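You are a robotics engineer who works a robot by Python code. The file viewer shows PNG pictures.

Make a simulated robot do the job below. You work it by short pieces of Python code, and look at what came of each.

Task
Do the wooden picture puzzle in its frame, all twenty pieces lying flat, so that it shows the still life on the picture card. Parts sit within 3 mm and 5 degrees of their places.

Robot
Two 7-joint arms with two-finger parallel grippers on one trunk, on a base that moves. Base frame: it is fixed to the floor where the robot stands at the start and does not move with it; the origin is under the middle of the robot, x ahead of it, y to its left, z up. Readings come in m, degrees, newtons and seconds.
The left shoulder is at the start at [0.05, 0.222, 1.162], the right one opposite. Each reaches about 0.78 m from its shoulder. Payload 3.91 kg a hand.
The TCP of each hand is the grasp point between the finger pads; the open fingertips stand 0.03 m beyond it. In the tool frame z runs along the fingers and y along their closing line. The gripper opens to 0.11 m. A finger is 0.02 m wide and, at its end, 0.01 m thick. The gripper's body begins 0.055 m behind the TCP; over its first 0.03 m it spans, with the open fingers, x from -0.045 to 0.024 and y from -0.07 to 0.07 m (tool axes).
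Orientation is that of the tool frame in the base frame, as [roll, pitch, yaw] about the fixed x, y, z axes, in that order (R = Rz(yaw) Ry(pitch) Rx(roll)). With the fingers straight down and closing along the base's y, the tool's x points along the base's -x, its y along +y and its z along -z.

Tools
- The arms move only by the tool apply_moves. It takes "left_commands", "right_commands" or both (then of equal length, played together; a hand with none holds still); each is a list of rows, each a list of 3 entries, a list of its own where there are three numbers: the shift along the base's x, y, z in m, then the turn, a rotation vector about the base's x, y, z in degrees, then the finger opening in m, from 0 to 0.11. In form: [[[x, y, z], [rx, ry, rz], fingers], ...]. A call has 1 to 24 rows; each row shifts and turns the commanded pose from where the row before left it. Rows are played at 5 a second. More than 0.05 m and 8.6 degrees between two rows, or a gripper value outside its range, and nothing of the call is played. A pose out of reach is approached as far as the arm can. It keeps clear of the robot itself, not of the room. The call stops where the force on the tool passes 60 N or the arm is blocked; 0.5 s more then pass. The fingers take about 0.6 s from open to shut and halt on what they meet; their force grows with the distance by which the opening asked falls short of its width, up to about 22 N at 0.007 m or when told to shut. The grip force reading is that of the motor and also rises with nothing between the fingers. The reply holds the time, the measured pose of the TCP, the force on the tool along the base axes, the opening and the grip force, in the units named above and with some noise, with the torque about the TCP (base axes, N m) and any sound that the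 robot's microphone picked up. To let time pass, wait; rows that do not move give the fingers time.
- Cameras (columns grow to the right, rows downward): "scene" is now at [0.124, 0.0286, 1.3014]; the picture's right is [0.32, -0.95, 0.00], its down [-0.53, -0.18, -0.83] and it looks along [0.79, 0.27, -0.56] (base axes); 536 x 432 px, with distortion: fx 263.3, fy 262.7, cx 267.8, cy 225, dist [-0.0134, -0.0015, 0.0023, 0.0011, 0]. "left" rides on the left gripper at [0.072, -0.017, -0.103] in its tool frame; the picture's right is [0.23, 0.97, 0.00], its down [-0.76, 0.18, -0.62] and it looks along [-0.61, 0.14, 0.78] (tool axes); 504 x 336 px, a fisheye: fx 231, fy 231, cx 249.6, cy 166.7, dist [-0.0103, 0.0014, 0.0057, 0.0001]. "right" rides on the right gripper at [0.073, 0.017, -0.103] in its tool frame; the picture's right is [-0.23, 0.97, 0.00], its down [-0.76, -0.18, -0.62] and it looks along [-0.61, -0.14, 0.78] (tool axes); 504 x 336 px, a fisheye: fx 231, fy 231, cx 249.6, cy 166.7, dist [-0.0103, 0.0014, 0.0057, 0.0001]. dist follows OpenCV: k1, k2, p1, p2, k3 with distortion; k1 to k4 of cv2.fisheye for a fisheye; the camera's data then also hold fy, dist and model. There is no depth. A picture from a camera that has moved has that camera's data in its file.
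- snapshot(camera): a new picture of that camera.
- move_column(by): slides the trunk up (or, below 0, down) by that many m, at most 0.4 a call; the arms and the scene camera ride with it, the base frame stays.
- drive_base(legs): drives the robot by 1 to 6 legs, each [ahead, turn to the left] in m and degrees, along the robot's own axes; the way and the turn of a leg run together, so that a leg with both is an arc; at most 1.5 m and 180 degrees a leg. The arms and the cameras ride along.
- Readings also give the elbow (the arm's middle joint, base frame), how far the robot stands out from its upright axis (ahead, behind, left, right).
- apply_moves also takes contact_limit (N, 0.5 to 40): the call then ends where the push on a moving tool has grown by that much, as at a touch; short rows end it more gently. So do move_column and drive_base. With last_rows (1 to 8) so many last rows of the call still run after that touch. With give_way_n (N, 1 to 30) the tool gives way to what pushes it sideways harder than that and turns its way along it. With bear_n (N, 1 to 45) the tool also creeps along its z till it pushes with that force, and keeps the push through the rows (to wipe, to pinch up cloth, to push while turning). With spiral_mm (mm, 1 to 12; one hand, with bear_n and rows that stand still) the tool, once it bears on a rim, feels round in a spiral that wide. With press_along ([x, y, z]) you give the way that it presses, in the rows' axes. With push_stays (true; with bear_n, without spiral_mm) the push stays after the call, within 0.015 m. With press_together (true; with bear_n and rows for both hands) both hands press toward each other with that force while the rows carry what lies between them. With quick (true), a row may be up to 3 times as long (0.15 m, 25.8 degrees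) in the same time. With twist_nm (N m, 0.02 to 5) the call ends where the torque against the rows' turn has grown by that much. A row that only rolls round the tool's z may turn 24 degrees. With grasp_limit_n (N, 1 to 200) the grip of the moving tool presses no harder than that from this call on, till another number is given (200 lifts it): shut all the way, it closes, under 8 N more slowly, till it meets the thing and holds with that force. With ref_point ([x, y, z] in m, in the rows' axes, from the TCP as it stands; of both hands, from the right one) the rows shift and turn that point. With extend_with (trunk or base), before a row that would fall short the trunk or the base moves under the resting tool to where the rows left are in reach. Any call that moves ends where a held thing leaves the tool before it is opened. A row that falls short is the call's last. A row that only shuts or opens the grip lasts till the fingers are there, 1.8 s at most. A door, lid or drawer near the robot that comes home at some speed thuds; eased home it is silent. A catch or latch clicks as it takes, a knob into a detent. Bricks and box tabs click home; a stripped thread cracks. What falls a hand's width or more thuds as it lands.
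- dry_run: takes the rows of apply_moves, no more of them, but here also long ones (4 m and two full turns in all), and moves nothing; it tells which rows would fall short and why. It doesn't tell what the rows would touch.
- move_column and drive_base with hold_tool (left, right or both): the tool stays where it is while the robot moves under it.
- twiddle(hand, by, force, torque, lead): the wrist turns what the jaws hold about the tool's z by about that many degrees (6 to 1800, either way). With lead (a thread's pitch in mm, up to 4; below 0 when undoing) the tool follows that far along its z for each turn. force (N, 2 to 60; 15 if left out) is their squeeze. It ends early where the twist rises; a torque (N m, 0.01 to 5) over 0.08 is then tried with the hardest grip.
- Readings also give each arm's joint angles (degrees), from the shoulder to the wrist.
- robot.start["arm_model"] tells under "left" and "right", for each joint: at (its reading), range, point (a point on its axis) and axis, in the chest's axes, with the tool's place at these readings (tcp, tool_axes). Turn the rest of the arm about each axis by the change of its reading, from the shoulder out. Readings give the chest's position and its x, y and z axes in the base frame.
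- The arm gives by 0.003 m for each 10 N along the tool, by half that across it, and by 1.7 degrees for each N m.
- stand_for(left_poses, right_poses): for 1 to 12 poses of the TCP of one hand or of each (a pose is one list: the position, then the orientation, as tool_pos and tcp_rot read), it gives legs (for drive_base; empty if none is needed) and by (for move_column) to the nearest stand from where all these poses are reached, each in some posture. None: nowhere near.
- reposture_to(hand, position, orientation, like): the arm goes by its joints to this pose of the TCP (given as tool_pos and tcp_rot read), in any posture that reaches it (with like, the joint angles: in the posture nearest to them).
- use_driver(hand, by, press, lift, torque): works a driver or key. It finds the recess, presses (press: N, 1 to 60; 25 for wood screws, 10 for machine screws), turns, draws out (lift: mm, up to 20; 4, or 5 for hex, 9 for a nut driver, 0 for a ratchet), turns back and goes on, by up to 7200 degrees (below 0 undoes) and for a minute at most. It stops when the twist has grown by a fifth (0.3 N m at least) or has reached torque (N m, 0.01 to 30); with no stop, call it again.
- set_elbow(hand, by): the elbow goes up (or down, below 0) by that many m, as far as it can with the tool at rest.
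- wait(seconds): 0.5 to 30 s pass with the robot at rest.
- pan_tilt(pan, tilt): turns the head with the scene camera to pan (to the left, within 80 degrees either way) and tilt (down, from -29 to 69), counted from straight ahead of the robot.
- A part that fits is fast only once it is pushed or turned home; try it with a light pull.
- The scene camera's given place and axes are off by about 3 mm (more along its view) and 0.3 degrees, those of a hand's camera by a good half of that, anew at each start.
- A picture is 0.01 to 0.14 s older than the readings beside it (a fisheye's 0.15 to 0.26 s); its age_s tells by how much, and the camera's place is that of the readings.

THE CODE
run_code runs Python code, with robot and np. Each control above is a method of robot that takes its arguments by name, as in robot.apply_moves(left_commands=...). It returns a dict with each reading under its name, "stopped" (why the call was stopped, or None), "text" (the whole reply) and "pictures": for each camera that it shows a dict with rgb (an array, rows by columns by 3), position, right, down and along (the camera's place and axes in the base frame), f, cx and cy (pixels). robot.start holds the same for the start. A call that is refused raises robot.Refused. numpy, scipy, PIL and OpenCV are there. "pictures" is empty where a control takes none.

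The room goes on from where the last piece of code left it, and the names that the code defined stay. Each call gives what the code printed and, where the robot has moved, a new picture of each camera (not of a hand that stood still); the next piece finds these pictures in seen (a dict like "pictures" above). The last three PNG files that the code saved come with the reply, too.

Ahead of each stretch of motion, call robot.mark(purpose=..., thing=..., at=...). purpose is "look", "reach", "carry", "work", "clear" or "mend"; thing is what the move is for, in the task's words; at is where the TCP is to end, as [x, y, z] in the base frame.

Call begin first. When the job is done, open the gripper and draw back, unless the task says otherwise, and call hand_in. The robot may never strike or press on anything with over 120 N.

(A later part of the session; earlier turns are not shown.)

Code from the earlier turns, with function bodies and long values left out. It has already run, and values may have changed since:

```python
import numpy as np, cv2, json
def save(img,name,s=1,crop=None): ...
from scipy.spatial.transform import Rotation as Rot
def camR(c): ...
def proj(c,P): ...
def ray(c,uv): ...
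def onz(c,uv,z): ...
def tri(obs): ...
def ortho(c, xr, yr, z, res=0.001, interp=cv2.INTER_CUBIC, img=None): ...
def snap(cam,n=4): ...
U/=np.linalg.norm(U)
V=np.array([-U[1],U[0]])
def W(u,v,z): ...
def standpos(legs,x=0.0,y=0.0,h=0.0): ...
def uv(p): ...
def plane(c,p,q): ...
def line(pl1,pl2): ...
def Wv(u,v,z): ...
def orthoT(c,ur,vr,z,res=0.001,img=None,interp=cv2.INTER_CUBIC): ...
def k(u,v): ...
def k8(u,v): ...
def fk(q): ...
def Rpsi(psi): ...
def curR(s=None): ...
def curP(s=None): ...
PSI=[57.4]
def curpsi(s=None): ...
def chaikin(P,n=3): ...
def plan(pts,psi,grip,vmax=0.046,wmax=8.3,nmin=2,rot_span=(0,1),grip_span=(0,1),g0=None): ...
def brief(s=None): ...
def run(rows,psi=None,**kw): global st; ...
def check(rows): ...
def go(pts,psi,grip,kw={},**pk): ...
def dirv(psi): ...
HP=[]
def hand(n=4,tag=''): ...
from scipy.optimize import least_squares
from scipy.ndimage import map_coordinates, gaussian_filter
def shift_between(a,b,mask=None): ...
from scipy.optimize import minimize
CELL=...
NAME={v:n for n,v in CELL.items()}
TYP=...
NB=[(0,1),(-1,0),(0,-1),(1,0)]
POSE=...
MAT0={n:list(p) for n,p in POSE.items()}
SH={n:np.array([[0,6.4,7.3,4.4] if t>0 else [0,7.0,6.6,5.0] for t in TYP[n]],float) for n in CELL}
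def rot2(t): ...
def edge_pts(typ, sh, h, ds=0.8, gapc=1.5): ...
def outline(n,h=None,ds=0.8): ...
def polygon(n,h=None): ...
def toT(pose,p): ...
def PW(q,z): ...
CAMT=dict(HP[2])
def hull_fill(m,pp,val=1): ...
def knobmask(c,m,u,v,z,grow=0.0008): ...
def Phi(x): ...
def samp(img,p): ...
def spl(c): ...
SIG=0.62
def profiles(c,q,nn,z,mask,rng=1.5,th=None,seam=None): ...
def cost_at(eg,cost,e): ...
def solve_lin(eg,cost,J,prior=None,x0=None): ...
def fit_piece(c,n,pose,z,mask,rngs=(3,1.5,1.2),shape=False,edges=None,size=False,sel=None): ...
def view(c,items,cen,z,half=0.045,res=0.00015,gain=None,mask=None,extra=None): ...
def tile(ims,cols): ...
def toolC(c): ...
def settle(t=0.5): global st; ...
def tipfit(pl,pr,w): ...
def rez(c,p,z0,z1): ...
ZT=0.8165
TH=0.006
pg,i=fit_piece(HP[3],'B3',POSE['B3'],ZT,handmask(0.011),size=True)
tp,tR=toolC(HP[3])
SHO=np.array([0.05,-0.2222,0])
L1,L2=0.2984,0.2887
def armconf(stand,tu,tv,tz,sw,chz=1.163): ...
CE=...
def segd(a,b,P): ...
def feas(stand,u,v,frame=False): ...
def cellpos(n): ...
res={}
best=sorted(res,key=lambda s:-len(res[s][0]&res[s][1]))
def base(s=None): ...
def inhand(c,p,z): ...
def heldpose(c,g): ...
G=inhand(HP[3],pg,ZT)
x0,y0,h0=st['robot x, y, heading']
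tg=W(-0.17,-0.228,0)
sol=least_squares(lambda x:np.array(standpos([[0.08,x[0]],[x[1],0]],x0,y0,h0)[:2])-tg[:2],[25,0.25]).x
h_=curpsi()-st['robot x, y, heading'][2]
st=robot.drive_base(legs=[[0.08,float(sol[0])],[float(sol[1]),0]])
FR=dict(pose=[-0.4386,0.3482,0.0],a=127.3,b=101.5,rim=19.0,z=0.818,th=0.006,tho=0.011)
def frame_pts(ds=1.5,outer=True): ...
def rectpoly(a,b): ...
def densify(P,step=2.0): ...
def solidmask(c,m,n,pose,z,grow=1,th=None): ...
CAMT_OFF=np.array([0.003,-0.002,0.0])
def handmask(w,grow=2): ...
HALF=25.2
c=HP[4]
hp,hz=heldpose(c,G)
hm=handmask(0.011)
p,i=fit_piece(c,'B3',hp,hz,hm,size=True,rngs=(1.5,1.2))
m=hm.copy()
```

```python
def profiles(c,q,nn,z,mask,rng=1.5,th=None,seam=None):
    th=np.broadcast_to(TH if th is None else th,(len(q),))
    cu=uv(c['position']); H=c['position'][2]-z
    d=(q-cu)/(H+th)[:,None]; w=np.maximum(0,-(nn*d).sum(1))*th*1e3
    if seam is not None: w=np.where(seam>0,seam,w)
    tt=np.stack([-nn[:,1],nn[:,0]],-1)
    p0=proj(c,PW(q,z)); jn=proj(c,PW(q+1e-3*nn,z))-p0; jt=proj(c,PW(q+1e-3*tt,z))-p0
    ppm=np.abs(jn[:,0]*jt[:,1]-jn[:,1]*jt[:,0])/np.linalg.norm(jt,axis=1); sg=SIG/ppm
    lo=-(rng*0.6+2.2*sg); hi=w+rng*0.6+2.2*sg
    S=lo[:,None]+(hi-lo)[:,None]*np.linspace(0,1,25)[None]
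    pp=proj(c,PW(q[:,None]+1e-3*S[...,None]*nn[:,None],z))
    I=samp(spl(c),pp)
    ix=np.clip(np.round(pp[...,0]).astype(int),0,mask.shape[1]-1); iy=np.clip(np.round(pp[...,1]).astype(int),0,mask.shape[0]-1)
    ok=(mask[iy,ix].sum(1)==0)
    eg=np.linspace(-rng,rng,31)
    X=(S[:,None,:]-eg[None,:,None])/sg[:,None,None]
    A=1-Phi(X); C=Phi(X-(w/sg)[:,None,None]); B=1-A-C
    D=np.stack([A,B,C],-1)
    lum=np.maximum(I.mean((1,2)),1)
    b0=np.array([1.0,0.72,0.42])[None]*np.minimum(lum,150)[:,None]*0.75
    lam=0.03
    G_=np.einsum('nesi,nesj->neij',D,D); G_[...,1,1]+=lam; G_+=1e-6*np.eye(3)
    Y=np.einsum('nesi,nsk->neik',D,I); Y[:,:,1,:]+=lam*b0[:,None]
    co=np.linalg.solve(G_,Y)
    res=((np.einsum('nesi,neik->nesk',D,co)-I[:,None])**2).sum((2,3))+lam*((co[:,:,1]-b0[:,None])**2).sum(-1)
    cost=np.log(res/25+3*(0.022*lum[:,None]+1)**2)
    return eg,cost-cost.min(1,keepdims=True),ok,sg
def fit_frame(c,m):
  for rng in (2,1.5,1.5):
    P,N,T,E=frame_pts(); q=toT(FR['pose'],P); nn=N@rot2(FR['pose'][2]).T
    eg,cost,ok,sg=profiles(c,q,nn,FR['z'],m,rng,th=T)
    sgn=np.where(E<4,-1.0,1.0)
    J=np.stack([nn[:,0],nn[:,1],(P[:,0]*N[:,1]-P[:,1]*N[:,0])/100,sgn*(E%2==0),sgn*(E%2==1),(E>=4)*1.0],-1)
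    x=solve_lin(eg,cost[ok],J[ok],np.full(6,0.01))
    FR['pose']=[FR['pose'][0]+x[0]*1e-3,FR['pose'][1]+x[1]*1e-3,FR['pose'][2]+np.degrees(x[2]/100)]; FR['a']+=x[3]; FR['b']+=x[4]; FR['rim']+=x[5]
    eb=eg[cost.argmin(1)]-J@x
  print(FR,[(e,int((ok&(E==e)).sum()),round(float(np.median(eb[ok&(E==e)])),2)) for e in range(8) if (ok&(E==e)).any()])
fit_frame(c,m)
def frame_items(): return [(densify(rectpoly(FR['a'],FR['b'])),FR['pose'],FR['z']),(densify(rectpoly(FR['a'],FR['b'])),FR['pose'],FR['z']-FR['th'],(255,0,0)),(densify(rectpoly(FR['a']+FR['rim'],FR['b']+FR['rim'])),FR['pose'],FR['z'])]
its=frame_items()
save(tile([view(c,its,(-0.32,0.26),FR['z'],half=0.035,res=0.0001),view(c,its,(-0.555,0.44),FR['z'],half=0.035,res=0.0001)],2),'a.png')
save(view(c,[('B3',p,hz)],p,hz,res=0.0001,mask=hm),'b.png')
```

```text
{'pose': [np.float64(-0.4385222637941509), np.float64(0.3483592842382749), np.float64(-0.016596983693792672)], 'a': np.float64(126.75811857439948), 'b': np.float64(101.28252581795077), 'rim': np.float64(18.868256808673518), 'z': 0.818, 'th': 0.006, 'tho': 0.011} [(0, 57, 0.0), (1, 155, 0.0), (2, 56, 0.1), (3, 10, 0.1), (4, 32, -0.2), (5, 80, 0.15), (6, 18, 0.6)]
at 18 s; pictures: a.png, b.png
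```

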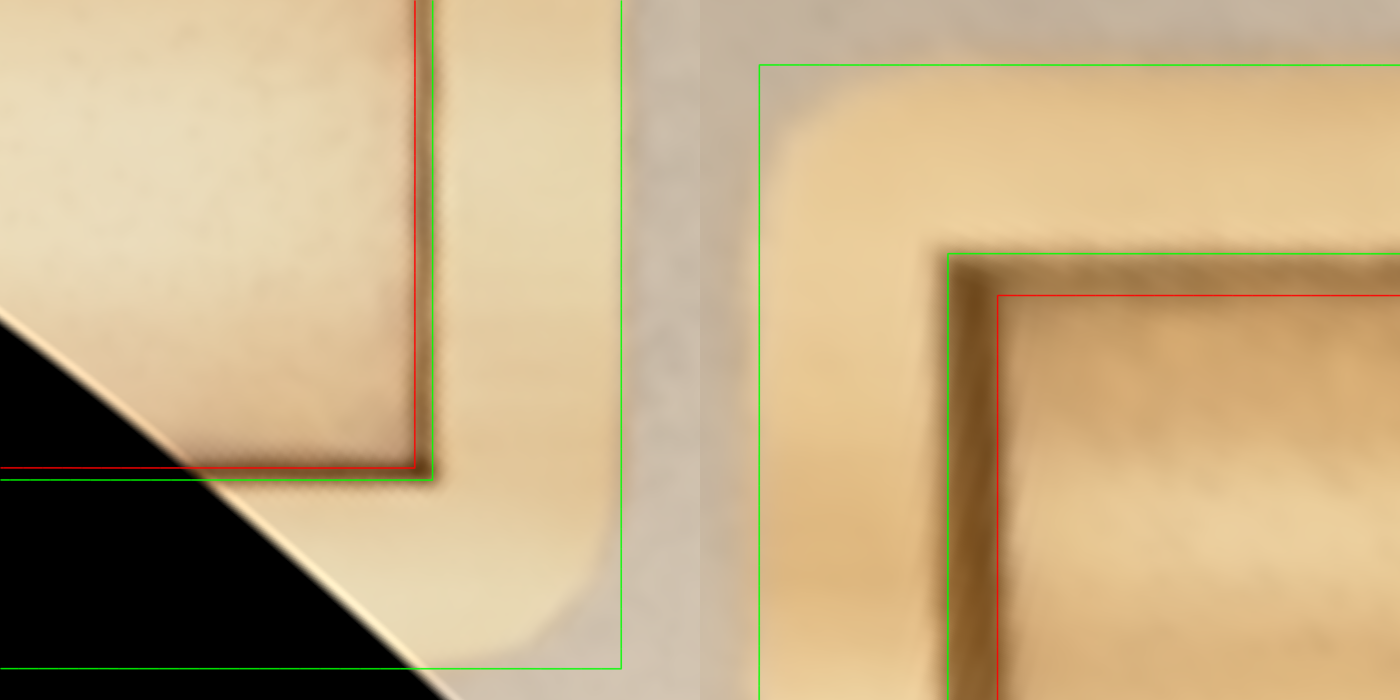

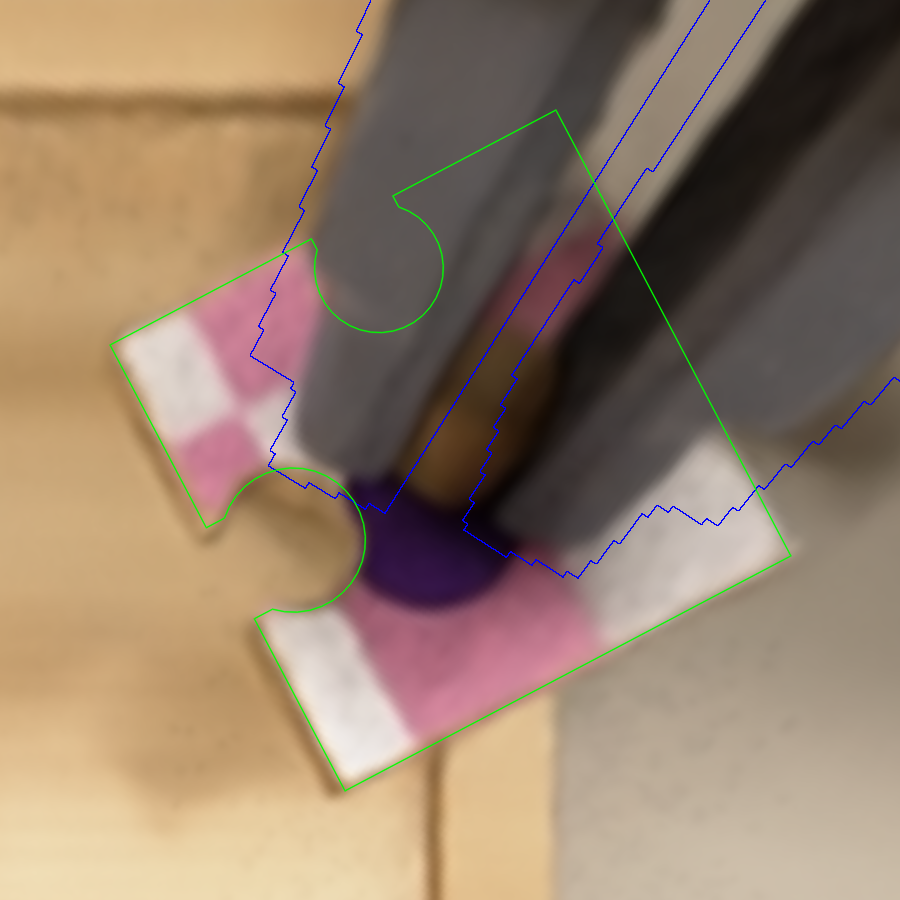

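```python
PLACED={}
PITCH=[50.7]
def target(n):
    r_,c_=CELL[n]; return list(toT(FR['pose'],[(c_-2)*PITCH[0],(1.5-r_)*PITCH[0]]))+[FR['pose'][2]]
U3=np.r_[U,0]; V3=np.r_[V,0]; Z3=np.array([0,0,1.0])
def movecam(c,x,cen):
    # x: du,dv,dz (mm), yaw,tu,tv (deg) about cen
    R=Rot.from_rotvec(np.radians(x[3]*Z3+x[4]*U3+x[5]*V3)).as_matrix(); d=dict(c); spl(c); d['_s']=c['_s']
    d['position']=cen+R@(c['position']-cen)+1e-3*(x[0]*U3+x[1]*V3+x[2]*Z3)
    for a in ('right','down','along'): d[a]=R@c[a]
    return d
def nbr(n,e): r_,c_=CELL[n]; return NAME.get((r_+NB[e][0],c_+NB[e][1]))
def map_pts(skip=()):
    P,N,T,E=frame_pts(); keep=np.ones(len(P),bool)
    for n in PLACED:   # wall parts behind placed pieces become seams: drop them
        t=1e3*(np.array(target(n)[:2])-FR['pose'][:2])@rot2(FR['pose'][2]); keep&=~((np.abs(P-t).max(1)<PITCH[0]/2+5)&(E<4))
    q=[toT(FR['pose'],P[keep])]; nn=[N[keep]@rot2(FR['pose'][2]).T]; th=[T[keep]]; lab=[np.array(['F%d'%e for e in E[keep]])]; wt=[np.where(E[keep]<4,1.0,0.5)]
    for n,p in PLACED.items():
        if n in skip: continue
        P,N,E,K=outline(n,ds=1.0); k_=np.array([nbr(n,e) is not None and nbr(n,e) not in PLACED for e in E])
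        q.append(toT(p,P[k_])); nn.append(N[k_]@rot2(p[2]).T); th.append(np.full(k_.sum(),TH)); lab.append(np.full(k_.sum(),n)); wt.append(np.ones(k_.sum()))
    return np.vstack(q),np.vstack(nn),np.concatenate(th),np.concatenate(lab),np.concatenate(wt)
def camjac(c,q,nn,z,cen):
    J=[]
    for j in range(6):
        x=np.zeros(6); x[j]=0.1; d=movecam(c,x,cen)
        J.append(((uv(onz(c,proj(d,PW(q,z)),z))-q)*nn).sum(1)*1e3/0.1)
    return np.stack(J,-1)
def localize(c,m,cen2,rngs=(3,2,1.2,1.2),reach=0.12,prior=(0.05,0.05,1.0,0.5,60,60),verbose=True):
    z=FR['z']; cen=PW(np.array(cen2[:2]),z); tot=np.zeros(6); c0=c; m=m.copy()
    for n,p in PLACED.items(): knobmask(c,m,p[0],p[1],z,grow=0.002)
    for rng in rngs:
        q,nn,th,lab,wt=map_pts()
        eg,cost,ok,sg=profiles(c,q,nn,z,m,rng,th=th)
        wt=wt/(1+(np.linalg.norm(q-cen2[:2],axis=1)/reach)**2); ok&=sg<1.6
        J=camjac(c,q,nn,z,cen)
        x=solve_lin(eg,cost[ok]*wt[ok,None],J[ok],np.array(prior),x0=None) if not tot.any() else solve_lin_off(eg,cost[ok]*wt[ok,None],J[ok],np.array(prior),tot)
        tot+=x; c=movecam(c0,tot,cen)
    eb=eg[cost.argmin(1)]-J@x
    if verbose: print('loc',np.round(tot,2),[(str(l),int((ok&(lab==l)).sum()),round(float(np.median(eb[ok&(lab==l)])),2)) for l in np.unique(lab[ok])])
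    return c,tot
def solve_lin_off(eg,cost,J,prior,off):
    x=np.zeros(J.shape[1])
    for bw in (0.5,0.3,0.18,0.12):
        bw=bw*eg[-1]/1.5
        cs=cv2.GaussianBlur(cost,(0,1),bw/(eg[1]-eg[0]),borderType=cv2.BORDER_REPLICATE); g=np.gradient(cs,eg,axis=1)
        x=minimize(lambda x:(cost_at(eg,cs,J@x).sum()+(prior*(x+off)**2).sum(),J.T@cost_at(eg,g,J@x)+2*prior*(x+off)),x,jac=True,method='BFGS',options=dict(maxiter=80)).x
    return x
def wrap(a): return (a+180)%360-180
def goal_for(c,g,pose,z,dpsi=None):
    """tool goal (readings' frame) and psi that bring the held piece to pose,z ; c may be a corrected camera"""
    hp,hz=heldpose(c,g); tp,tR=toolC(c); d=wrap(pose[2]-hp[2]) if dpsi is None else dpsi
    off=PW(np.array(hp[:2]),hz)-tp
    newtp=PW(np.array(pose[:2]),z)-Rot.from_euler('z',d,degrees=True).apply(off)
    return curP()+newtp-tp,curpsi()+d
G=inhand(c,p,hz)
t=target('B3'); t[0]-=0.0015; t[1]+=0.0015
goal,psi=goal_for(c,G,t,FR['z']+TH+0.008)
robot.mark(purpose="carry",thing="puzzle piece with the plum",at=[float(x) for x in goal-[0,0,0.014]])
go([goal+[0,0,0.03],goal],psi,0.0,g0=0.0,vmax=0.035)
settle(); c=hand(8,'B3 hover')
hp,hz=heldpose(c,G); m=handmask(0.011); solidmask(c,m,'B3',hp,hz,1)
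cc,x=localize(c,m,t)
hp,hz=heldpose(cc,G); p,i=fit_piece(cc,'B3',hp,hz,handmask(0.011),size=True,rngs=(1.2,1.2))
print(np.round((np.array(p)-hp)*[1e3,1e3,1],2),i['half'],'err',np.round((np.array(p)-target('B3'))*[1e3,1e3,1],2),hz)
save(view(cc,frame_items()+[('B3',p,hz),('B3',p,hz-TH,(255,0,0))],t,FR['z'],half=0.06,res=0.0001),'a.png')
save(c['rgb'],'b.png',2.5)
```

```text
t 19.6 uvz [-0.3343  0.2774  0.8611] psi -35.00 rp [-180.0, 0.1] F [-0.9, 0.8, -0.6] w 0.0108 22.6 
   q [58.0, 90.2, -80.8, 112.7, -99.1, 69.1, -37.8] elbow [-0.068  0.283  1.157] chestz 1.1643 stop None
    ["right joints allow a turn about the tool's z of: [210.0, -130.0]"]
loc [-0.21  0.01  1.57 -0.47  0.09 -0.09] [('F0', 27, 0.0), ('F1', 83, 0.0), ('F3', 63, 0.08), ('F4', 5, 0.08), ('F5', 40, 0.72), ('F7', 28, 1.04)]
[ 0.09 -0.01 -0.65] 25.08 err [ 0.73  3.27 -1.11] 0.8347789711447374
at 20 s; pictures: scene, right, a.png, b.png
```

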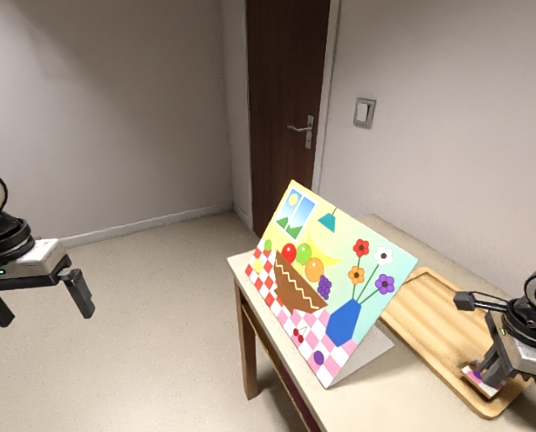

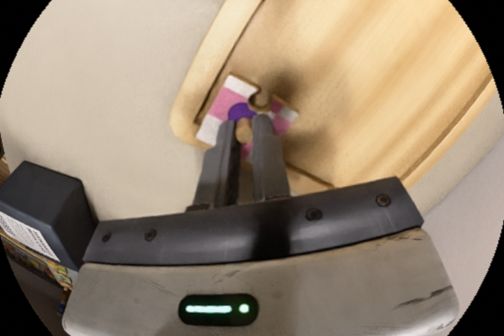

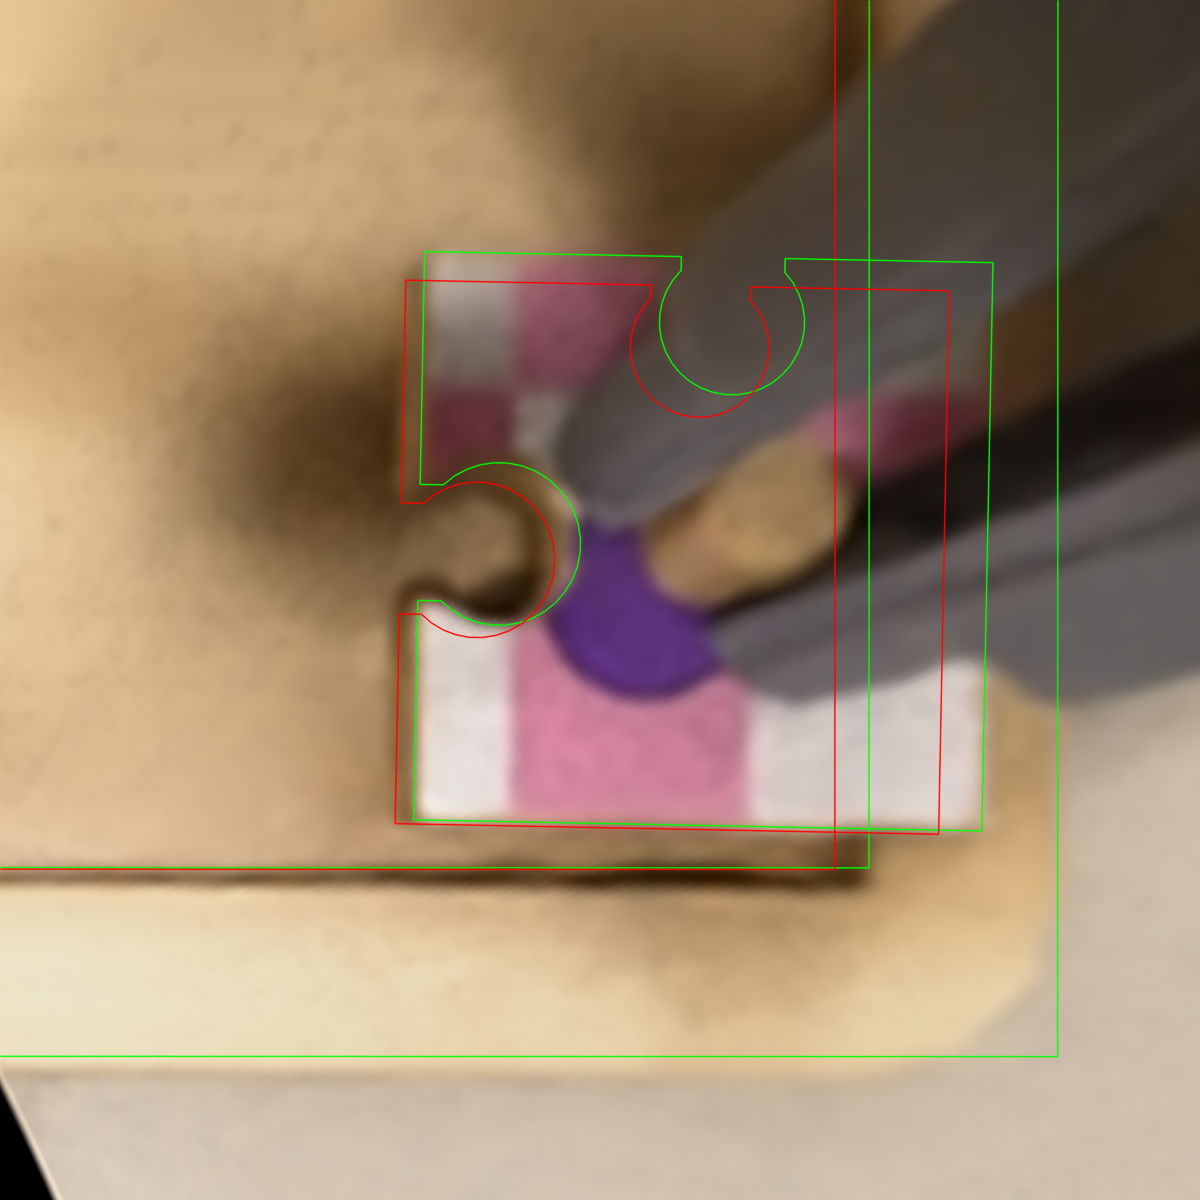

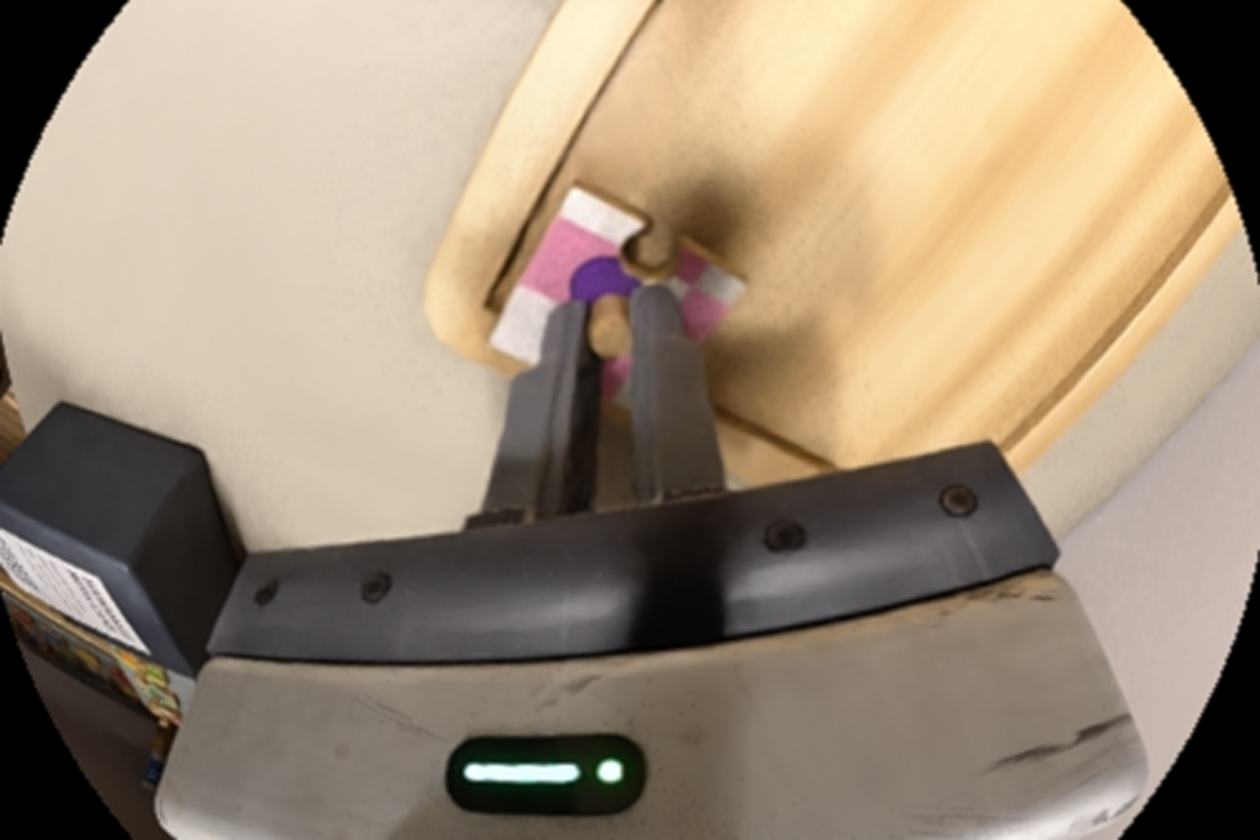

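```python
import matplotlib; matplotlib.use('Agg')
import matplotlib.pyplot as plt
def meanprof(c,q,nn,z,S):
    pp=proj(c,PW(q[:,None]+1e-3*S[None,:,None]*nn[:,None],z)); I=samp(spl(c),pp).mean(0)
    d=(q-uv(c['position']))/(c['position'][2]-z); return I,float((-(nn*d).sum(1)).mean())
S=np.arange(-24,12,0.1)
fig,ax=plt.subplots(4,2,figsize=(15,13)); ax=ax.ravel()
def seg(e,a,b):
    hx=FR['a'] if e%2==0 else FR['b']; R=rot2(90*e); ys=np.arange(a,b,0.5)
    return toT(FR['pose'],np.stack([np.full_like(ys,hx),ys],-1)@R.T),np.tile(R@[-1,0],(len(ys),1))
for j,(c,e,a,b) in enumerate([(HP[5],3,45,75),(HP[5],0,-10,15),(HP[5],1,-60,0),(HP[4],0,-90,-40),(HP[4],1,-40,40),(HP[4],2,-90,-30),(HP[4],3,110,122)]):
    q,nn=seg(e,a,b); I,t=meanprof(c,q,nn,FR['z'],S)
    for ch,col in enumerate('rgb'): ax[j].plot(S,I[:,ch],col)
    ax[j].set_title('pic %d edge %d tan %.2f'%(c['i'],e,t)); ax[j].grid(); ax[j].set_xticks(np.arange(-24,12,2))
plt.tight_layout(); plt.savefig('a.png',dpi=90); plt.close()
S=np.arange(-5,10,0.1)
fig,ax=plt.subplots(4,2,figsize=(15,13)); ax=ax.ravel()
for j,(c,n,p,z,e,a,b) in enumerate([(HP[2],'B3',POSE['B3'],ZT,2,12,23),(HP[2],'B3',POSE['B3'],ZT,3,8,23),(HP[2],'B3',POSE['B3'],ZT,0,-23,-8),(HP[2],'B3',POSE['B3'],ZT,1,18,23),(HP[2],'A2',POSE['A2'],ZT,1,-20,20),(HP[2],'A2',POSE['A2'],ZT,2,-20,20),(HP[2],'A2',POSE['A2'],ZT,3,8,16),(HP[2],'A2',POSE['A2'],ZT,0,-22,-8)]):
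    R=rot2(90*e); ys=np.arange(a,b,0.3); q=toT(p,np.stack([np.full_like(ys,25.2),ys],-1)@R.T); nn=np.tile(rot2(p[2])@R@[1,0],(len(ys),1))
    I,t=meanprof(c,q,nn,z,S)
    for ch,col in enumerate('rgb'): ax[j].plot(S,I[:,ch],col)
    ax[j].set_title('%s edge %d tan %.2f'%(n,e,t)); ax[j].grid(); ax[j].set_xticks(np.arange(-5,10,1))
plt.tight_layout(); plt.savefig('b.png',dpi=90); plt.close()
```

```text
Traceback (most recent call last):
  File "code24", line 2, in <module>
    import matplotlib; matplotlib.use('Agg')
    ^^^^^^^^^^^^^^^^^
ModuleNotFoundError: No module named 'matplotlib'
at 20 s; pictures: none, as the robot has not moved
```

```python
def meanprof(c,q,nn,z,S):
    pp=proj(c,PW(q[:,None]+1e-3*S[None,:,None]*nn[:,None],z)); I=samp(spl(c),pp).mean(0)
    d=(q-uv(c['position']))/(c['position'][2]-z); return I,float((-(nn*d).sum(1)).mean())
def plot(S,I,title,step=1,Wd=720,Hh=290):
    im=np.full((Hh,Wd,3),255,np.uint8); X=lambda s:((s-S[0])/(S[-1]-S[0])*(Wd-1))
    for s in np.arange(np.ceil(S[0]),S[-1],step):
        cv2.line(im,(int(X(s)),0),(int(X(s)),Hh),(120,120,120) if s==0 else (220,220,220),1); cv2.putText(im,'%d'%s,(int(X(s))+2,Hh-4),0,0.4,(0,0,0),1)
    for ch,col in enumerate([(255,0,0),(0,160,0),(0,0,255)]): cv2.polylines(im,[(np.stack([X(S),Hh-15-I[:,ch]],-1)*16).astype(np.int32)],False,col,1,cv2.LINE_AA,4)
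    cv2.putText(im,title,(5,14),0,0.5,(0,0,0),1); cv2.rectangle(im,(0,0),(Wd-1,Hh-1),(0,0,0),1); return im
S=np.arange(-24,12,0.1); ims=[]
def seg(e,a,b):
    hx=FR['a'] if e%2==0 else FR['b']; R=rot2(90*e); ys=np.arange(a,b,0.5)
    return toT(FR['pose'],np.stack([np.full_like(ys,hx),ys],-1)@R.T),np.tile(R@[-1,0],(len(ys),1))
for j,(c,e,a,b) in enumerate([(HP[5],3,45,75),(HP[5],0,-10,15),(HP[5],1,-60,0),(HP[4],0,-90,-40),(HP[4],1,-40,40),(HP[4],2,-90,-30),(HP[4],3,110,122)]):
    q,nn=seg(e,a,b); I,t=meanprof(c,q,nn,FR['z'],S); ims.append(plot(S,I,'pic %d edge %d tan %.2f'%(c['i'],e,t),2))
save(tile(ims,2),'a.png')
S=np.arange(-5,10,0.1); ims=[]
for j,(c,n,p,z,e,a,b) in enumerate([(HP[2],'B3',POSE['B3'],ZT,2,12,23),(HP[2],'B3',POSE['B3'],ZT,3,8,23),(HP[2],'B3',POSE['B3'],ZT,0,-23,-8),(HP[2],'B3',POSE['B3'],ZT,1,18,23),(HP[2],'A2',POSE['A2'],ZT,1,-20,20),(HP[2],'A2',POSE['A2'],ZT,2,-20,20),(HP[2],'A2',POSE['A2'],ZT,3,8,16),(HP[2],'A2',POSE['A2'],ZT,0,-22,-8)]):
    R=rot2(90*e); ys=np.arange(a,b,0.3); q=toT(p,np.stack([np.full_like(ys,25.2),ys],-1)@R.T); nn=np.tile(rot2(p[2])@R@[1,0],(len(ys),1))
    I,t=meanprof(c,q,nn,z,S); ims.append(plot(S,I,'%s edge %d tan %.2f'%(n,e,t)))
save(tile(ims,2),'b.png')
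```

```text
at 20 s; pictures: a.png, b.png
```

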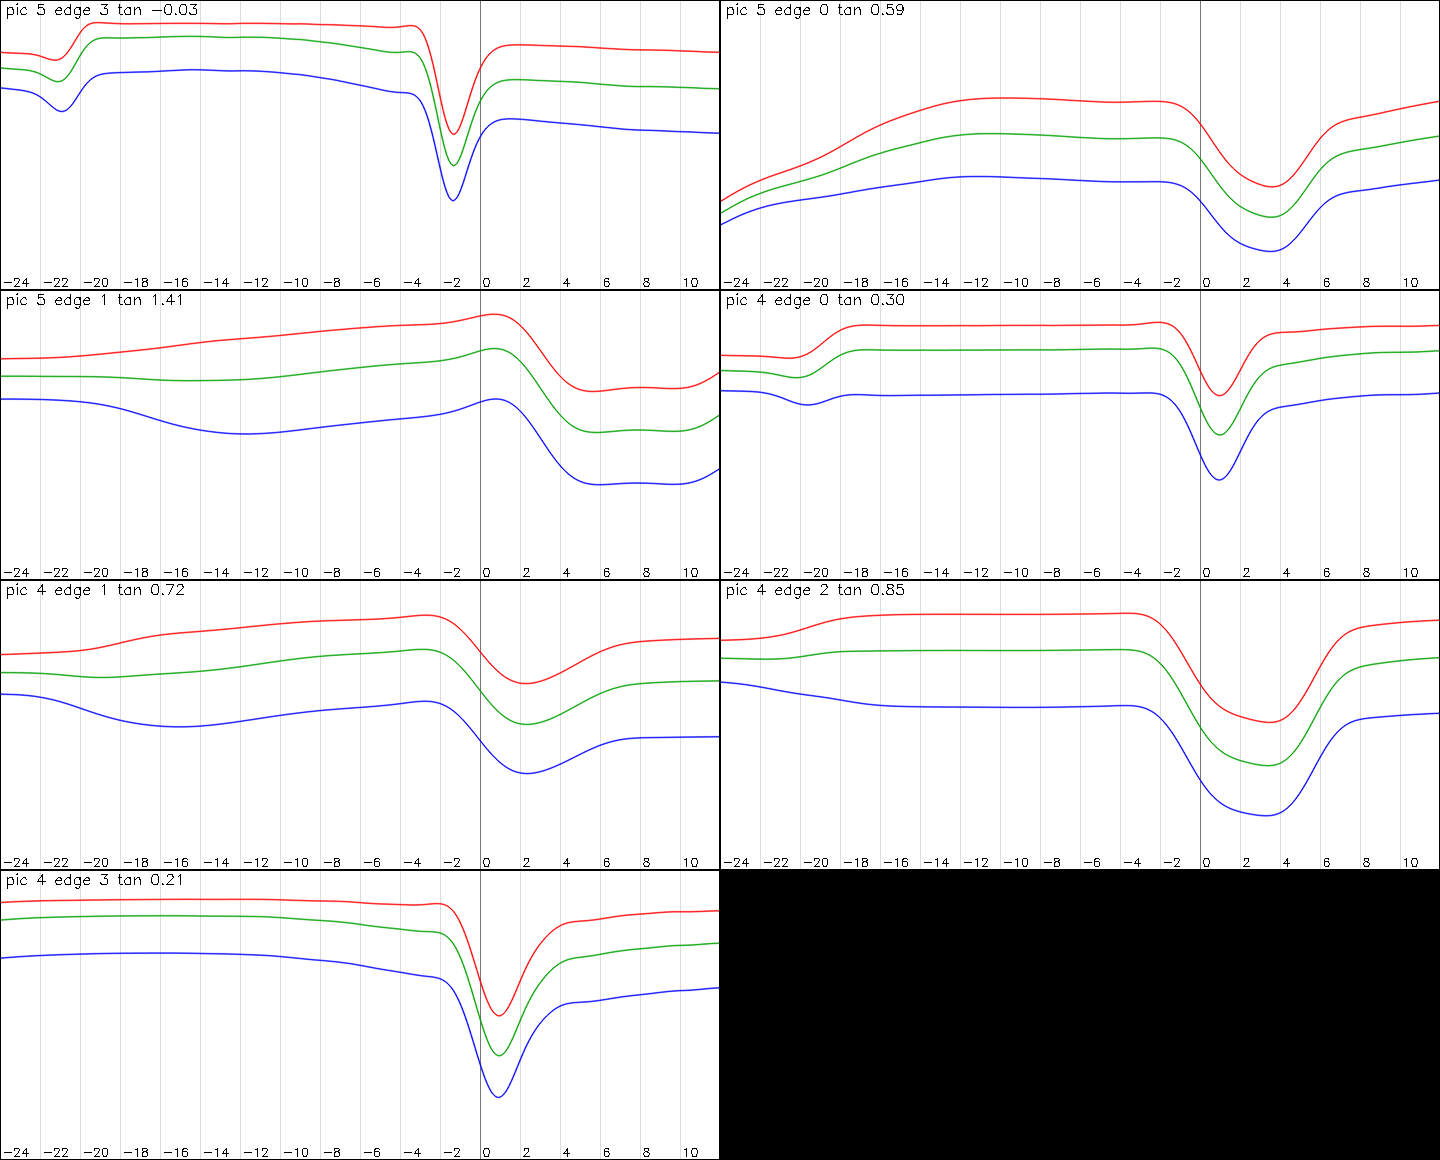

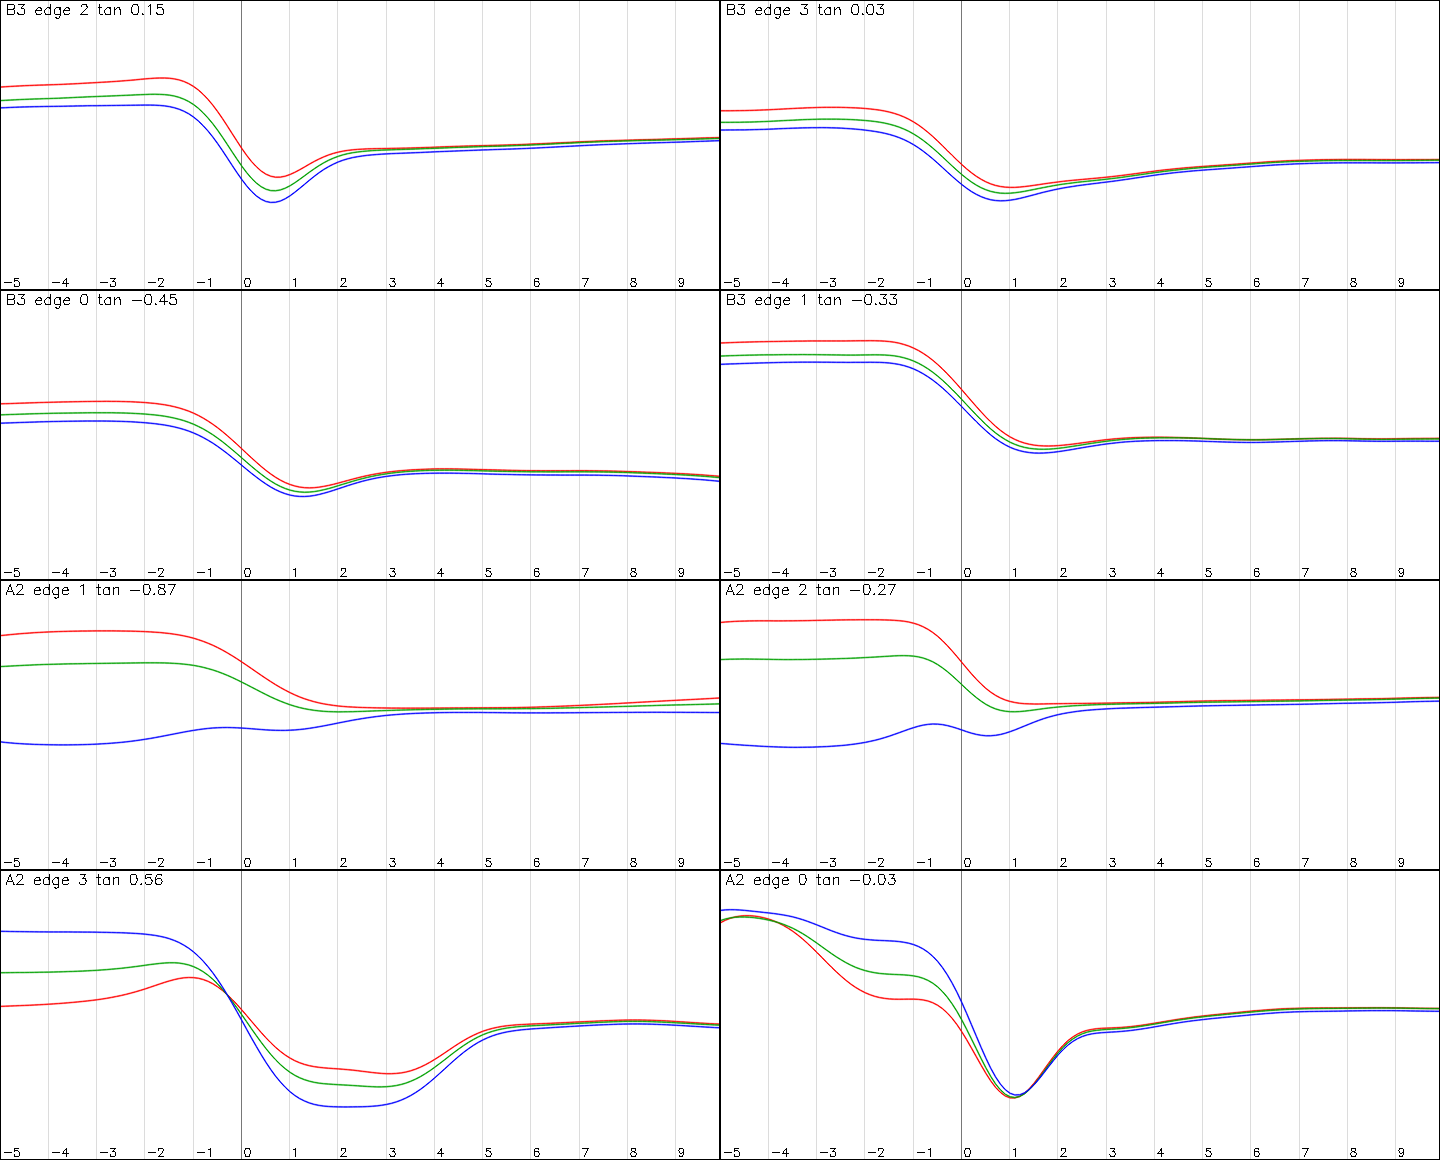

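```python
def profiles(c,q,nn,z,mask,rng=1.5,th=None,raw=False):
    """th>0: solid edge with a wall; th==0: printed step edge"""
    th=np.broadcast_to(TH if th is None else th,(len(q),))
    cu=uv(c['position']); H=c['position'][2]-z
    d=(q-cu)/(H+th)[:,None]; w0=np.maximum(0,-(nn*d).sum(1))*th*1e3
    tt=np.stack([-nn[:,1],nn[:,0]],-1)
    p0=proj(c,PW(q,z)); jn=proj(c,PW(q+1e-3*nn,z))-p0; jt=proj(c,PW(q+1e-3*tt,z))-p0
    ppm=np.abs(jn[:,0]*jt[:,1]-jn[:,1]*jt[:,0])/np.linalg.norm(jt,axis=1); sg=SIG/ppm
    solid=th>0
    lo=-(rng*0.6+2.0*sg); hi=np.minimum(w0+0.8*solid,3.0)+rng*0.6+2.0*sg
    S=lo[:,None]+(hi-lo)[:,None]*np.linspace(0,1,23)[None]
    pp=proj(c,PW(q[:,None]+1e-3*S[...,None]*nn[:,None],z))
    ix=np.clip(np.round(pp[...,0]).astype(int),0,mask.shape[1]-1); iy=np.clip(np.round(pp[...,1]).astype(int),0,mask.shape[0]-1)
    ok=(mask[iy,ix].sum(1)==0)&(sg<2.0)
    eg=np.linspace(-rng,rng,31); out=np.zeros((len(q),31)); rel=np.ones(len(q))
    if not ok.any(): return (eg,out,ok,sg,rel) if raw else (eg,out,ok,sg)
    S=S[ok]; I=samp(spl(c),pp[ok]); s_=sg[ok]; so=solid[ok]
    X=(S[:,None,:]-eg[None,:,None])/s_[:,None,None]; A=1-Phi(X)
    lum=np.maximum(I.mean((1,2)),1); best=None
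    for extra,pen,col,lam in ((0,0,(0.75,0.54,0.32),0.03),(0.7,0.15,(0.5,0.38,0.25),0.15),(1.5,0.3,(0.45,0.35,0.25),0.25)):
        w=w0[ok]+extra*so
        C=Phi(X-(w/s_)[:,None,None]); D=np.stack([A,1-A-C,C],-1)
        b0=np.array(col)[None]*np.minimum(lum,150)[:,None]
        G_=np.einsum('nesi,nesj->neij',D,D); G_[...,1,1]+=lam; G_+=1e-5*np.eye(3)
        Y=np.einsum('nesi,nsk->neik',D,I); Y[:,:,1,:]+=lam*b0[:,None]
        co=np.linalg.solve(G_,Y)
        res=((D@co-I[:,None])**2).sum((2,3))+lam*((co[:,:,1]-b0[:,None])**2).sum(-1)
        cost=np.log(res/23+3*(0.022*lum[:,None]+1)**2)+pen
        if best is None: rel[ok]=res.min(1)/(((I-I.mean(1,keepdims=True))**2).sum((1,2))+1)
        best=cost if best is None else np.minimum(best,cost)
    out[ok]=best-best.min(1,keepdims=True)
    return (eg,out,ok,sg,rel) if raw else (eg,out,ok,sg)
def submin(eg,cost):
    i=np.clip(cost.argmin(1),1,len(eg)-2); r=np.arange(len(i)); a,b,d=cost[r,i-1],cost[r,i],cost[r,i+1]
    return eg[i]+np.clip(0.5*(a-d)/np.maximum(a-2*b+d,1e-6),-1,1)*(eg[1]-eg[0])
TEX={}
def learn_tex(c,n,pose,z,mask):
    res=0.2; g=np.arange(-40,40,res); Xg,Yg=np.meshgrid(g,g); m=mask.copy(); knobmask(c,m,pose[0],pose[1],z,grow=0.0012)
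    pp=proj(c,PW(toT(pose,np.stack([Xg,Yg],-1)),z)).astype(np.float32)
    im=np.log(np.clip(cv2.remap(c['rgb'],pp[...,0],pp[...,1],cv2.INTER_CUBIC),0,255)+15)
    ins=np.zeros(Xg.shape,np.uint8); cv2.fillPoly(ins,[((polygon(n)+40)/res).astype(np.int32)],1)
    ins=cv2.distanceTransform(ins,cv2.DIST_L2,5)*res>2.6
    f=cv2.GaussianBlur(im,(0,0),0.4/res); gx=np.gradient(f,res,axis=1); gy=np.gradient(f,res,axis=0)
    a,b,d=[cv2.GaussianBlur(x.sum(-1),(0,0),0.5/res) for x in (gx*gx,gx*gy,gy*gy)]
    ang=0.5*np.arctan2(2*b,a-d); coh=np.hypot(a-d,2*b)/(a+d+1e-9); mag=np.sqrt(a+d)
    nx,ny=np.cos(ang),np.sin(ang); gn=gx*nx[...,None]+gy*ny[...,None]; chroma=np.linalg.norm(gn-gn.mean(-1,keepdims=True),axis=-1)
    iy,ix=np.mgrid[:len(g),:len(g)]
    mx=(mag>=map_coordinates(mag,[iy+ny,ix+nx],order=1))&(mag>=map_coordinates(mag,[iy-ny,ix-nx],order=1))&ins&(coh>0.9)&(mag>0.10)&(chroma>0.03)
    P=np.stack([Xg[mx],Yg[mx]],-1); N=np.stack([nx[mx],ny[mx]],-1); keep=[]
    for j in np.argsort(-mag[mx]):
        if not keep or np.linalg.norm(P[keep]-P[j],axis=1).min()>0.9: keep.append(j)
    if len(keep)<3: TEX[n]=(np.zeros((0,2)),np.zeros((0,2))); return 0
    P=P[keep]; N=N[keep]
    eg,cost,ok,sg,rel=profiles(c,toT(pose,P),N@rot2(pose[2]).T,z,m,1.2,th=0.0,raw=True)
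    e=submin(eg,cost); ok&=(rel<0.06)&(np.abs(e)<0.6)
    TEX[n]=((P+e[:,None]*N)[ok],N[ok]); return int(ok.sum())
def fit_piece(c,n,pose,z,mask,rngs=(3,1.5,1.2),shape=False,edges=None,size=False,tex=True,wo=1.0):
    pose=list(pose); info={}
    for rng in rngs:
        P,N,E,K=outline(n); th=np.full(len(P),TH)
        if tex and n in TEX and not shape and len(TEX[n][0]):
            Pt,Nt=TEX[n]; P=np.vstack([P,Pt]); N=np.vstack([N,Nt]); E=np.r_[E,np.full(len(Pt),-1)]; K=np.r_[K,np.full(len(Pt),2)]; th=np.r_[th,np.zeros(len(Pt))]
        q=toT(pose,P); nn=N@rot2(pose[2]).T
        m=mask.copy(); knobmask(c,m,pose[0],pose[1],z)
        eg,cost,ok,sg=profiles(c,q,nn,z,m,rng,th=th)
        if edges is not None: ok&=np.isin(E,list(edges)+[-1])
        if ok.sum()<15: return pose,dict(n=int(ok.sum()),mad=None,half=None,nt=0)
        cols=[nn[:,0],nn[:,1],(P[:,0]*N[:,1]-P[:,1]*N[:,0])/26.]; pr=[.02,.02,.02]; idx=[]
        if size: cols.append((P*N).sum(1)/HALF); pr.append(0.02)
        if shape:
            for e in range(4):
                if TYP[n][e] and (ok&(E==e)&(K==1)).sum()>=14:
                    on=(E==e)&(K==1); Nl=N@rot2(90*e)
                    cols+= [on*Nl[:,1],on*TYP[n][e]*1.0,on*Nl[:,0]*TYP[n][e]]; pr+=[0.05,1.0,1.0]; idx.append(e)
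        wt=np.where(K==2,1.5,np.where(K==1,0.6*wo if not shape else 1,wo))
        J=np.stack(cols,-1); x=solve_lin(eg,cost[ok]*wt[ok,None],J[ok],np.array(pr))
        pose=[pose[0]+x[0]*1e-3,pose[1]+x[1]*1e-3,pose[2]+np.degrees(x[2]/26.)]
        o=4 if size else 3
        for j,e in enumerate(idx): SH[n][e,:3]+=x[o+3*j:o+3*j+3]; SH[n][e,3]=SH[n][e,1]*(0.68 if TYP[n][e]>0 else 0.72)
        eb=submin(eg,cost)-J@x
        info=dict(n=int(ok.sum()),nt=int((ok&(K==2)).sum()),mad=round(float(np.median(np.abs(eb[ok]))),2),half=round(float(HALF+x[3]),2) if size else None,q=q,nn=nn,ok=ok,E=E,K=K,resid=eb,
                  per=[round(float(np.median(eb[ok&(E==e)&(K==0)])),2) if (ok&(E==e)&(K==0)).sum()>4 else None for e in range(4)],sh=idx)
    return [float(x) for x in pose],info
p,i=fit_piece(HP[2],'B3',POSE['B3'],ZT,handmask(0.05),shape=True,size=True,rngs=(1.5,1.2)); print(p,i['half'],i['per'],SH['B3'][1:3]); POSE['B3']=p
print(learn_tex(HP[2],'B3',p,ZT,handmask(0.05)))
for n in ['A2','C3','C4']:
    p2,i=fit_piece(HP[2],n,POSE[n],ZT,handmask(0.05),shape=True,size=True,rngs=(1.5,1.2)); print(n,i['half'],i['per'])
for c in HP[3:6]:
    hp,hz=heldpose(c,G)
    for kw in (dict(tex=False),dict(wo=0.02),dict()):
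        p,i=fit_piece(c,'B3',hp,hz,handmask(0.011,1),size=True,rngs=(1.2,1.2),**kw); print(c['i'],kw,np.round((np.array(p)-hp)*[1e3,1e3,1],2),i['half'],i['n'],i['nt'],i['mad'],i['per'])
for c in HP[4:6]:
    hp,hz=heldpose(c,G); m=handmask(0.011); solidmask(c,m,'B3',hp,hz,1)
    if c['i']==4: fit_frame(c,m)
    cc,x=localize(c,m,target('B3'))
save(view(cc,frame_items(),t,FR['z'],half=0.06,res=0.0001),'a.png')
```

```text
[0.2428430386239096, 0.24228619238208368, -0.1982667882433123] 25.08 [-0.05, 0.03, -0.04, 0.06] [[-2.1219  6.4426  5.6349  4.6387]
 [ 0.5239  7.2017  6.8818  5.1853]]
94
A2 25.31 [-0.01, 0.04, -0.03, 0.02]
C3 25.2 [0.03, 0.12, 0.02, 0.04]
C4 25.3 [0.09, -0.03, 0.14, -0.04]
3 {'tex': False} [ 0.08 -0.11 -0.31] 25.09 162 0 0.11 [0.02, 0.03, -0.05, 0.07]
3 {'wo': 0.02} [ 0.05 -0.2  -0.58] 25.05 217 55 0.1 [0.07, 0.08, 0.03, 0.01]
3 {} [ 0.05 -0.15 -0.44] 25.07 217 55 0.1 [0.06, 0.06, -0.03, 0.04]
4 {'tex': False} [0.04 0.01 0.02] 25.18 161 0 0.16 [0.04, -0.07, 0.01, 0.03]
4 {'wo': 0.02} [ 0.12 -0.08 -0.48] 25.2 216 55 0.17 [0.09, -0.13, -0.11, -0.11]
4 {} [ 0.07 -0.04 -0.17] 25.17 216 55 0.15 [0.08, -0.06, -0.04, -0.02]
5 {'tex': False} [ 0.09 -0.1  -0.54] 25.1 161 0 0.13 [-0.01, 0.09, -0.07, 0.02]
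5 {'wo': 0.02} [-0.08 -0.13 -0.26] 25.0 217 56 0.12 [0.16, 0.29, -0.05, 0.11]
5 {} [ 0.03 -0.11 -0.46] 25.07 216 55 0.12 [0.06, 0.13, -0.07, 0.05]
{'pose': [np.float64(-0.4386799671919555), np.float64(0.3482528455820258), np.float64(-0.025869526969942436)], 'a': np.float64(127.00153714321615), 'b': np.float64(101.43473233138141), 'rim': np.float64(18.84784880585735), 'z': 0.818, 'th': 0.006, 'tho': 0.011} [(0, 58, 0.0), (1, 155, 0.0), (2, 56, -0.05), (3, 10, 0.05), (4, 33, -0.3), (5, 80, 0.3), (6, 18, 0.4)]
loc [-0.   -0.    0.   -0.01  0.   -0.02] [('F0', 57, 0.0), ('F1', 155, 0.0), ('F2', 56, 0.0), ('F3', 10, 0.04), ('F4', 33, -0.24), ('F5', 80, 0.32), ('F6', 18, 0.36)]
loc [ 0.35  1.78  0.79 -0.08  0.04 -0.1 ] [('F0', 28, 0.0), ('F1', 82, 0.0), ('F3', 61, -0.08), ('F4', 6, 0.24), ('F5', 39, 0.64), ('F7', 27, -0.72)]
Traceback (most recent call last):
  File "code26", line 97, in <module>
    save(view(cc,frame_items(),t,FR['z'],half=0.06,res=0.0001),'a.png')
         ~~~~^^^^^^^^^^^^^^^^^^^^^^^^^^^^^^^^^^^^^^^^^^^^^^^^^
  File "code15", line 142, in view
    ur=(cen[0]-half,cen[0]+half); vr=(cen[1]-half,cen[1]+half)
        ~~~^^^
TypeError: 'float' object is not subscriptable
at 20 s; pictures: none, as the robot has not moved
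```

```python
c=HP[5]; hp,hz=heldpose(cc,G); p,i=fit_piece(cc,'B3',hp,hz,handmask(0.011,1),rngs=(1.2,1.2)); G=inhand(cc,p,hz)
print('err',np.round((np.array(p)-target('B3'))*[1e3,1e3,1],2),hz)
t=target('B3'); t[0]-=0.0015; t[1]+=0.0015
goal,psi=goal_for(cc,G,t,FR['z']+TH+0.003); print(goal-curP(),psi-curpsi())
rows=plan([goal],psi,0.0,g0=0.0,vmax=0.005,nmin=2)+[[[0,0,-0.002],[0,0,0],0.0]]*8
run(rows,contact_limit=3)
settle(); brief(); c=hand(8,'B3 floor')
hp,hz=heldpose(c,G); m=handmask(0.011); solidmask(c,m,'B3',hp,hz,1)
cc,x=localize(c,m,t)
hp,hz=heldpose(cc,G); p,i=fit_piece(cc,'B3',hp,hz,handmask(0.011,1),size=True,rngs=(1.2,1.2))
print(np.round((np.array(p)-hp)*[1e3,1e3,1],2),i['half'],'err',np.round((np.array(p)-target('B3'))*[1e3,1e3,1],2),hz)
save(view(cc,frame_items()+[('B3',p,hz),('B3',p,hz-TH,(255,0,0))],t,FR['z'],half=0.06,res=0.0001),'a.png')
save(c['rgb']*1.1,'b.png',7,(150,30,330,200))
```

```text
err [ 1.43  5.19 -0.42] 0.8339956645549077
[-0.0042  0.0021 -0.007 ] 0.4178746374628588
t 22.5 uvz [-0.3394  0.2736  0.8437] psi -34.50 rp [179.9, 0.1] F [0.5, 1.0, 0.3] w 0.0108 21.8 
   q [56.3, 88.1, -81.7, 111.6, -101.0, 67.0, -36.7] elbow [-0.075  0.286  1.148] chestz 1.1643 stop stopped in row 10 (right hand): the force on the tool changed by as much as was asked; the commanded pose now lies on the row's line, as far along as the tool got
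    ["right joints allow a turn about the tool's z of: [200.0, -130.0]", "stopped in row 10 (right hand): the force on the tool changed by as much as was asked; the commanded pose now lies on the row's line, as far along as the tool got"]
t 23.0 uvz [-0.3389  0.2736  0.8437] psi -34.50 rp [179.8, 0.0] F [1.0, 0.5, 1.1] w 0.0108 21.8 
   q [56.2, 88.2, -81.7, 111.8, -101.1, 66.8, -36.6] elbow [-0.075  0.281  1.15 ] chestz 1.1643 stop None
loc [ 1.9   3.85  0.75 -0.13  0.2   0.09] [('F0', 2, -0.18), ('F1', 68, -0.21), ('F3', 29, 0.0), ('F4', 4, 0.03), ('F5', 36, 1.27), ('F7', 29, -0.55)]
[ 0.01 -0.05 -0.07] 25.11 err [-2.02  0.11 -0.12] 0.8157183449526715
at 23 s; pictures: scene, right, a.png, b.png
```

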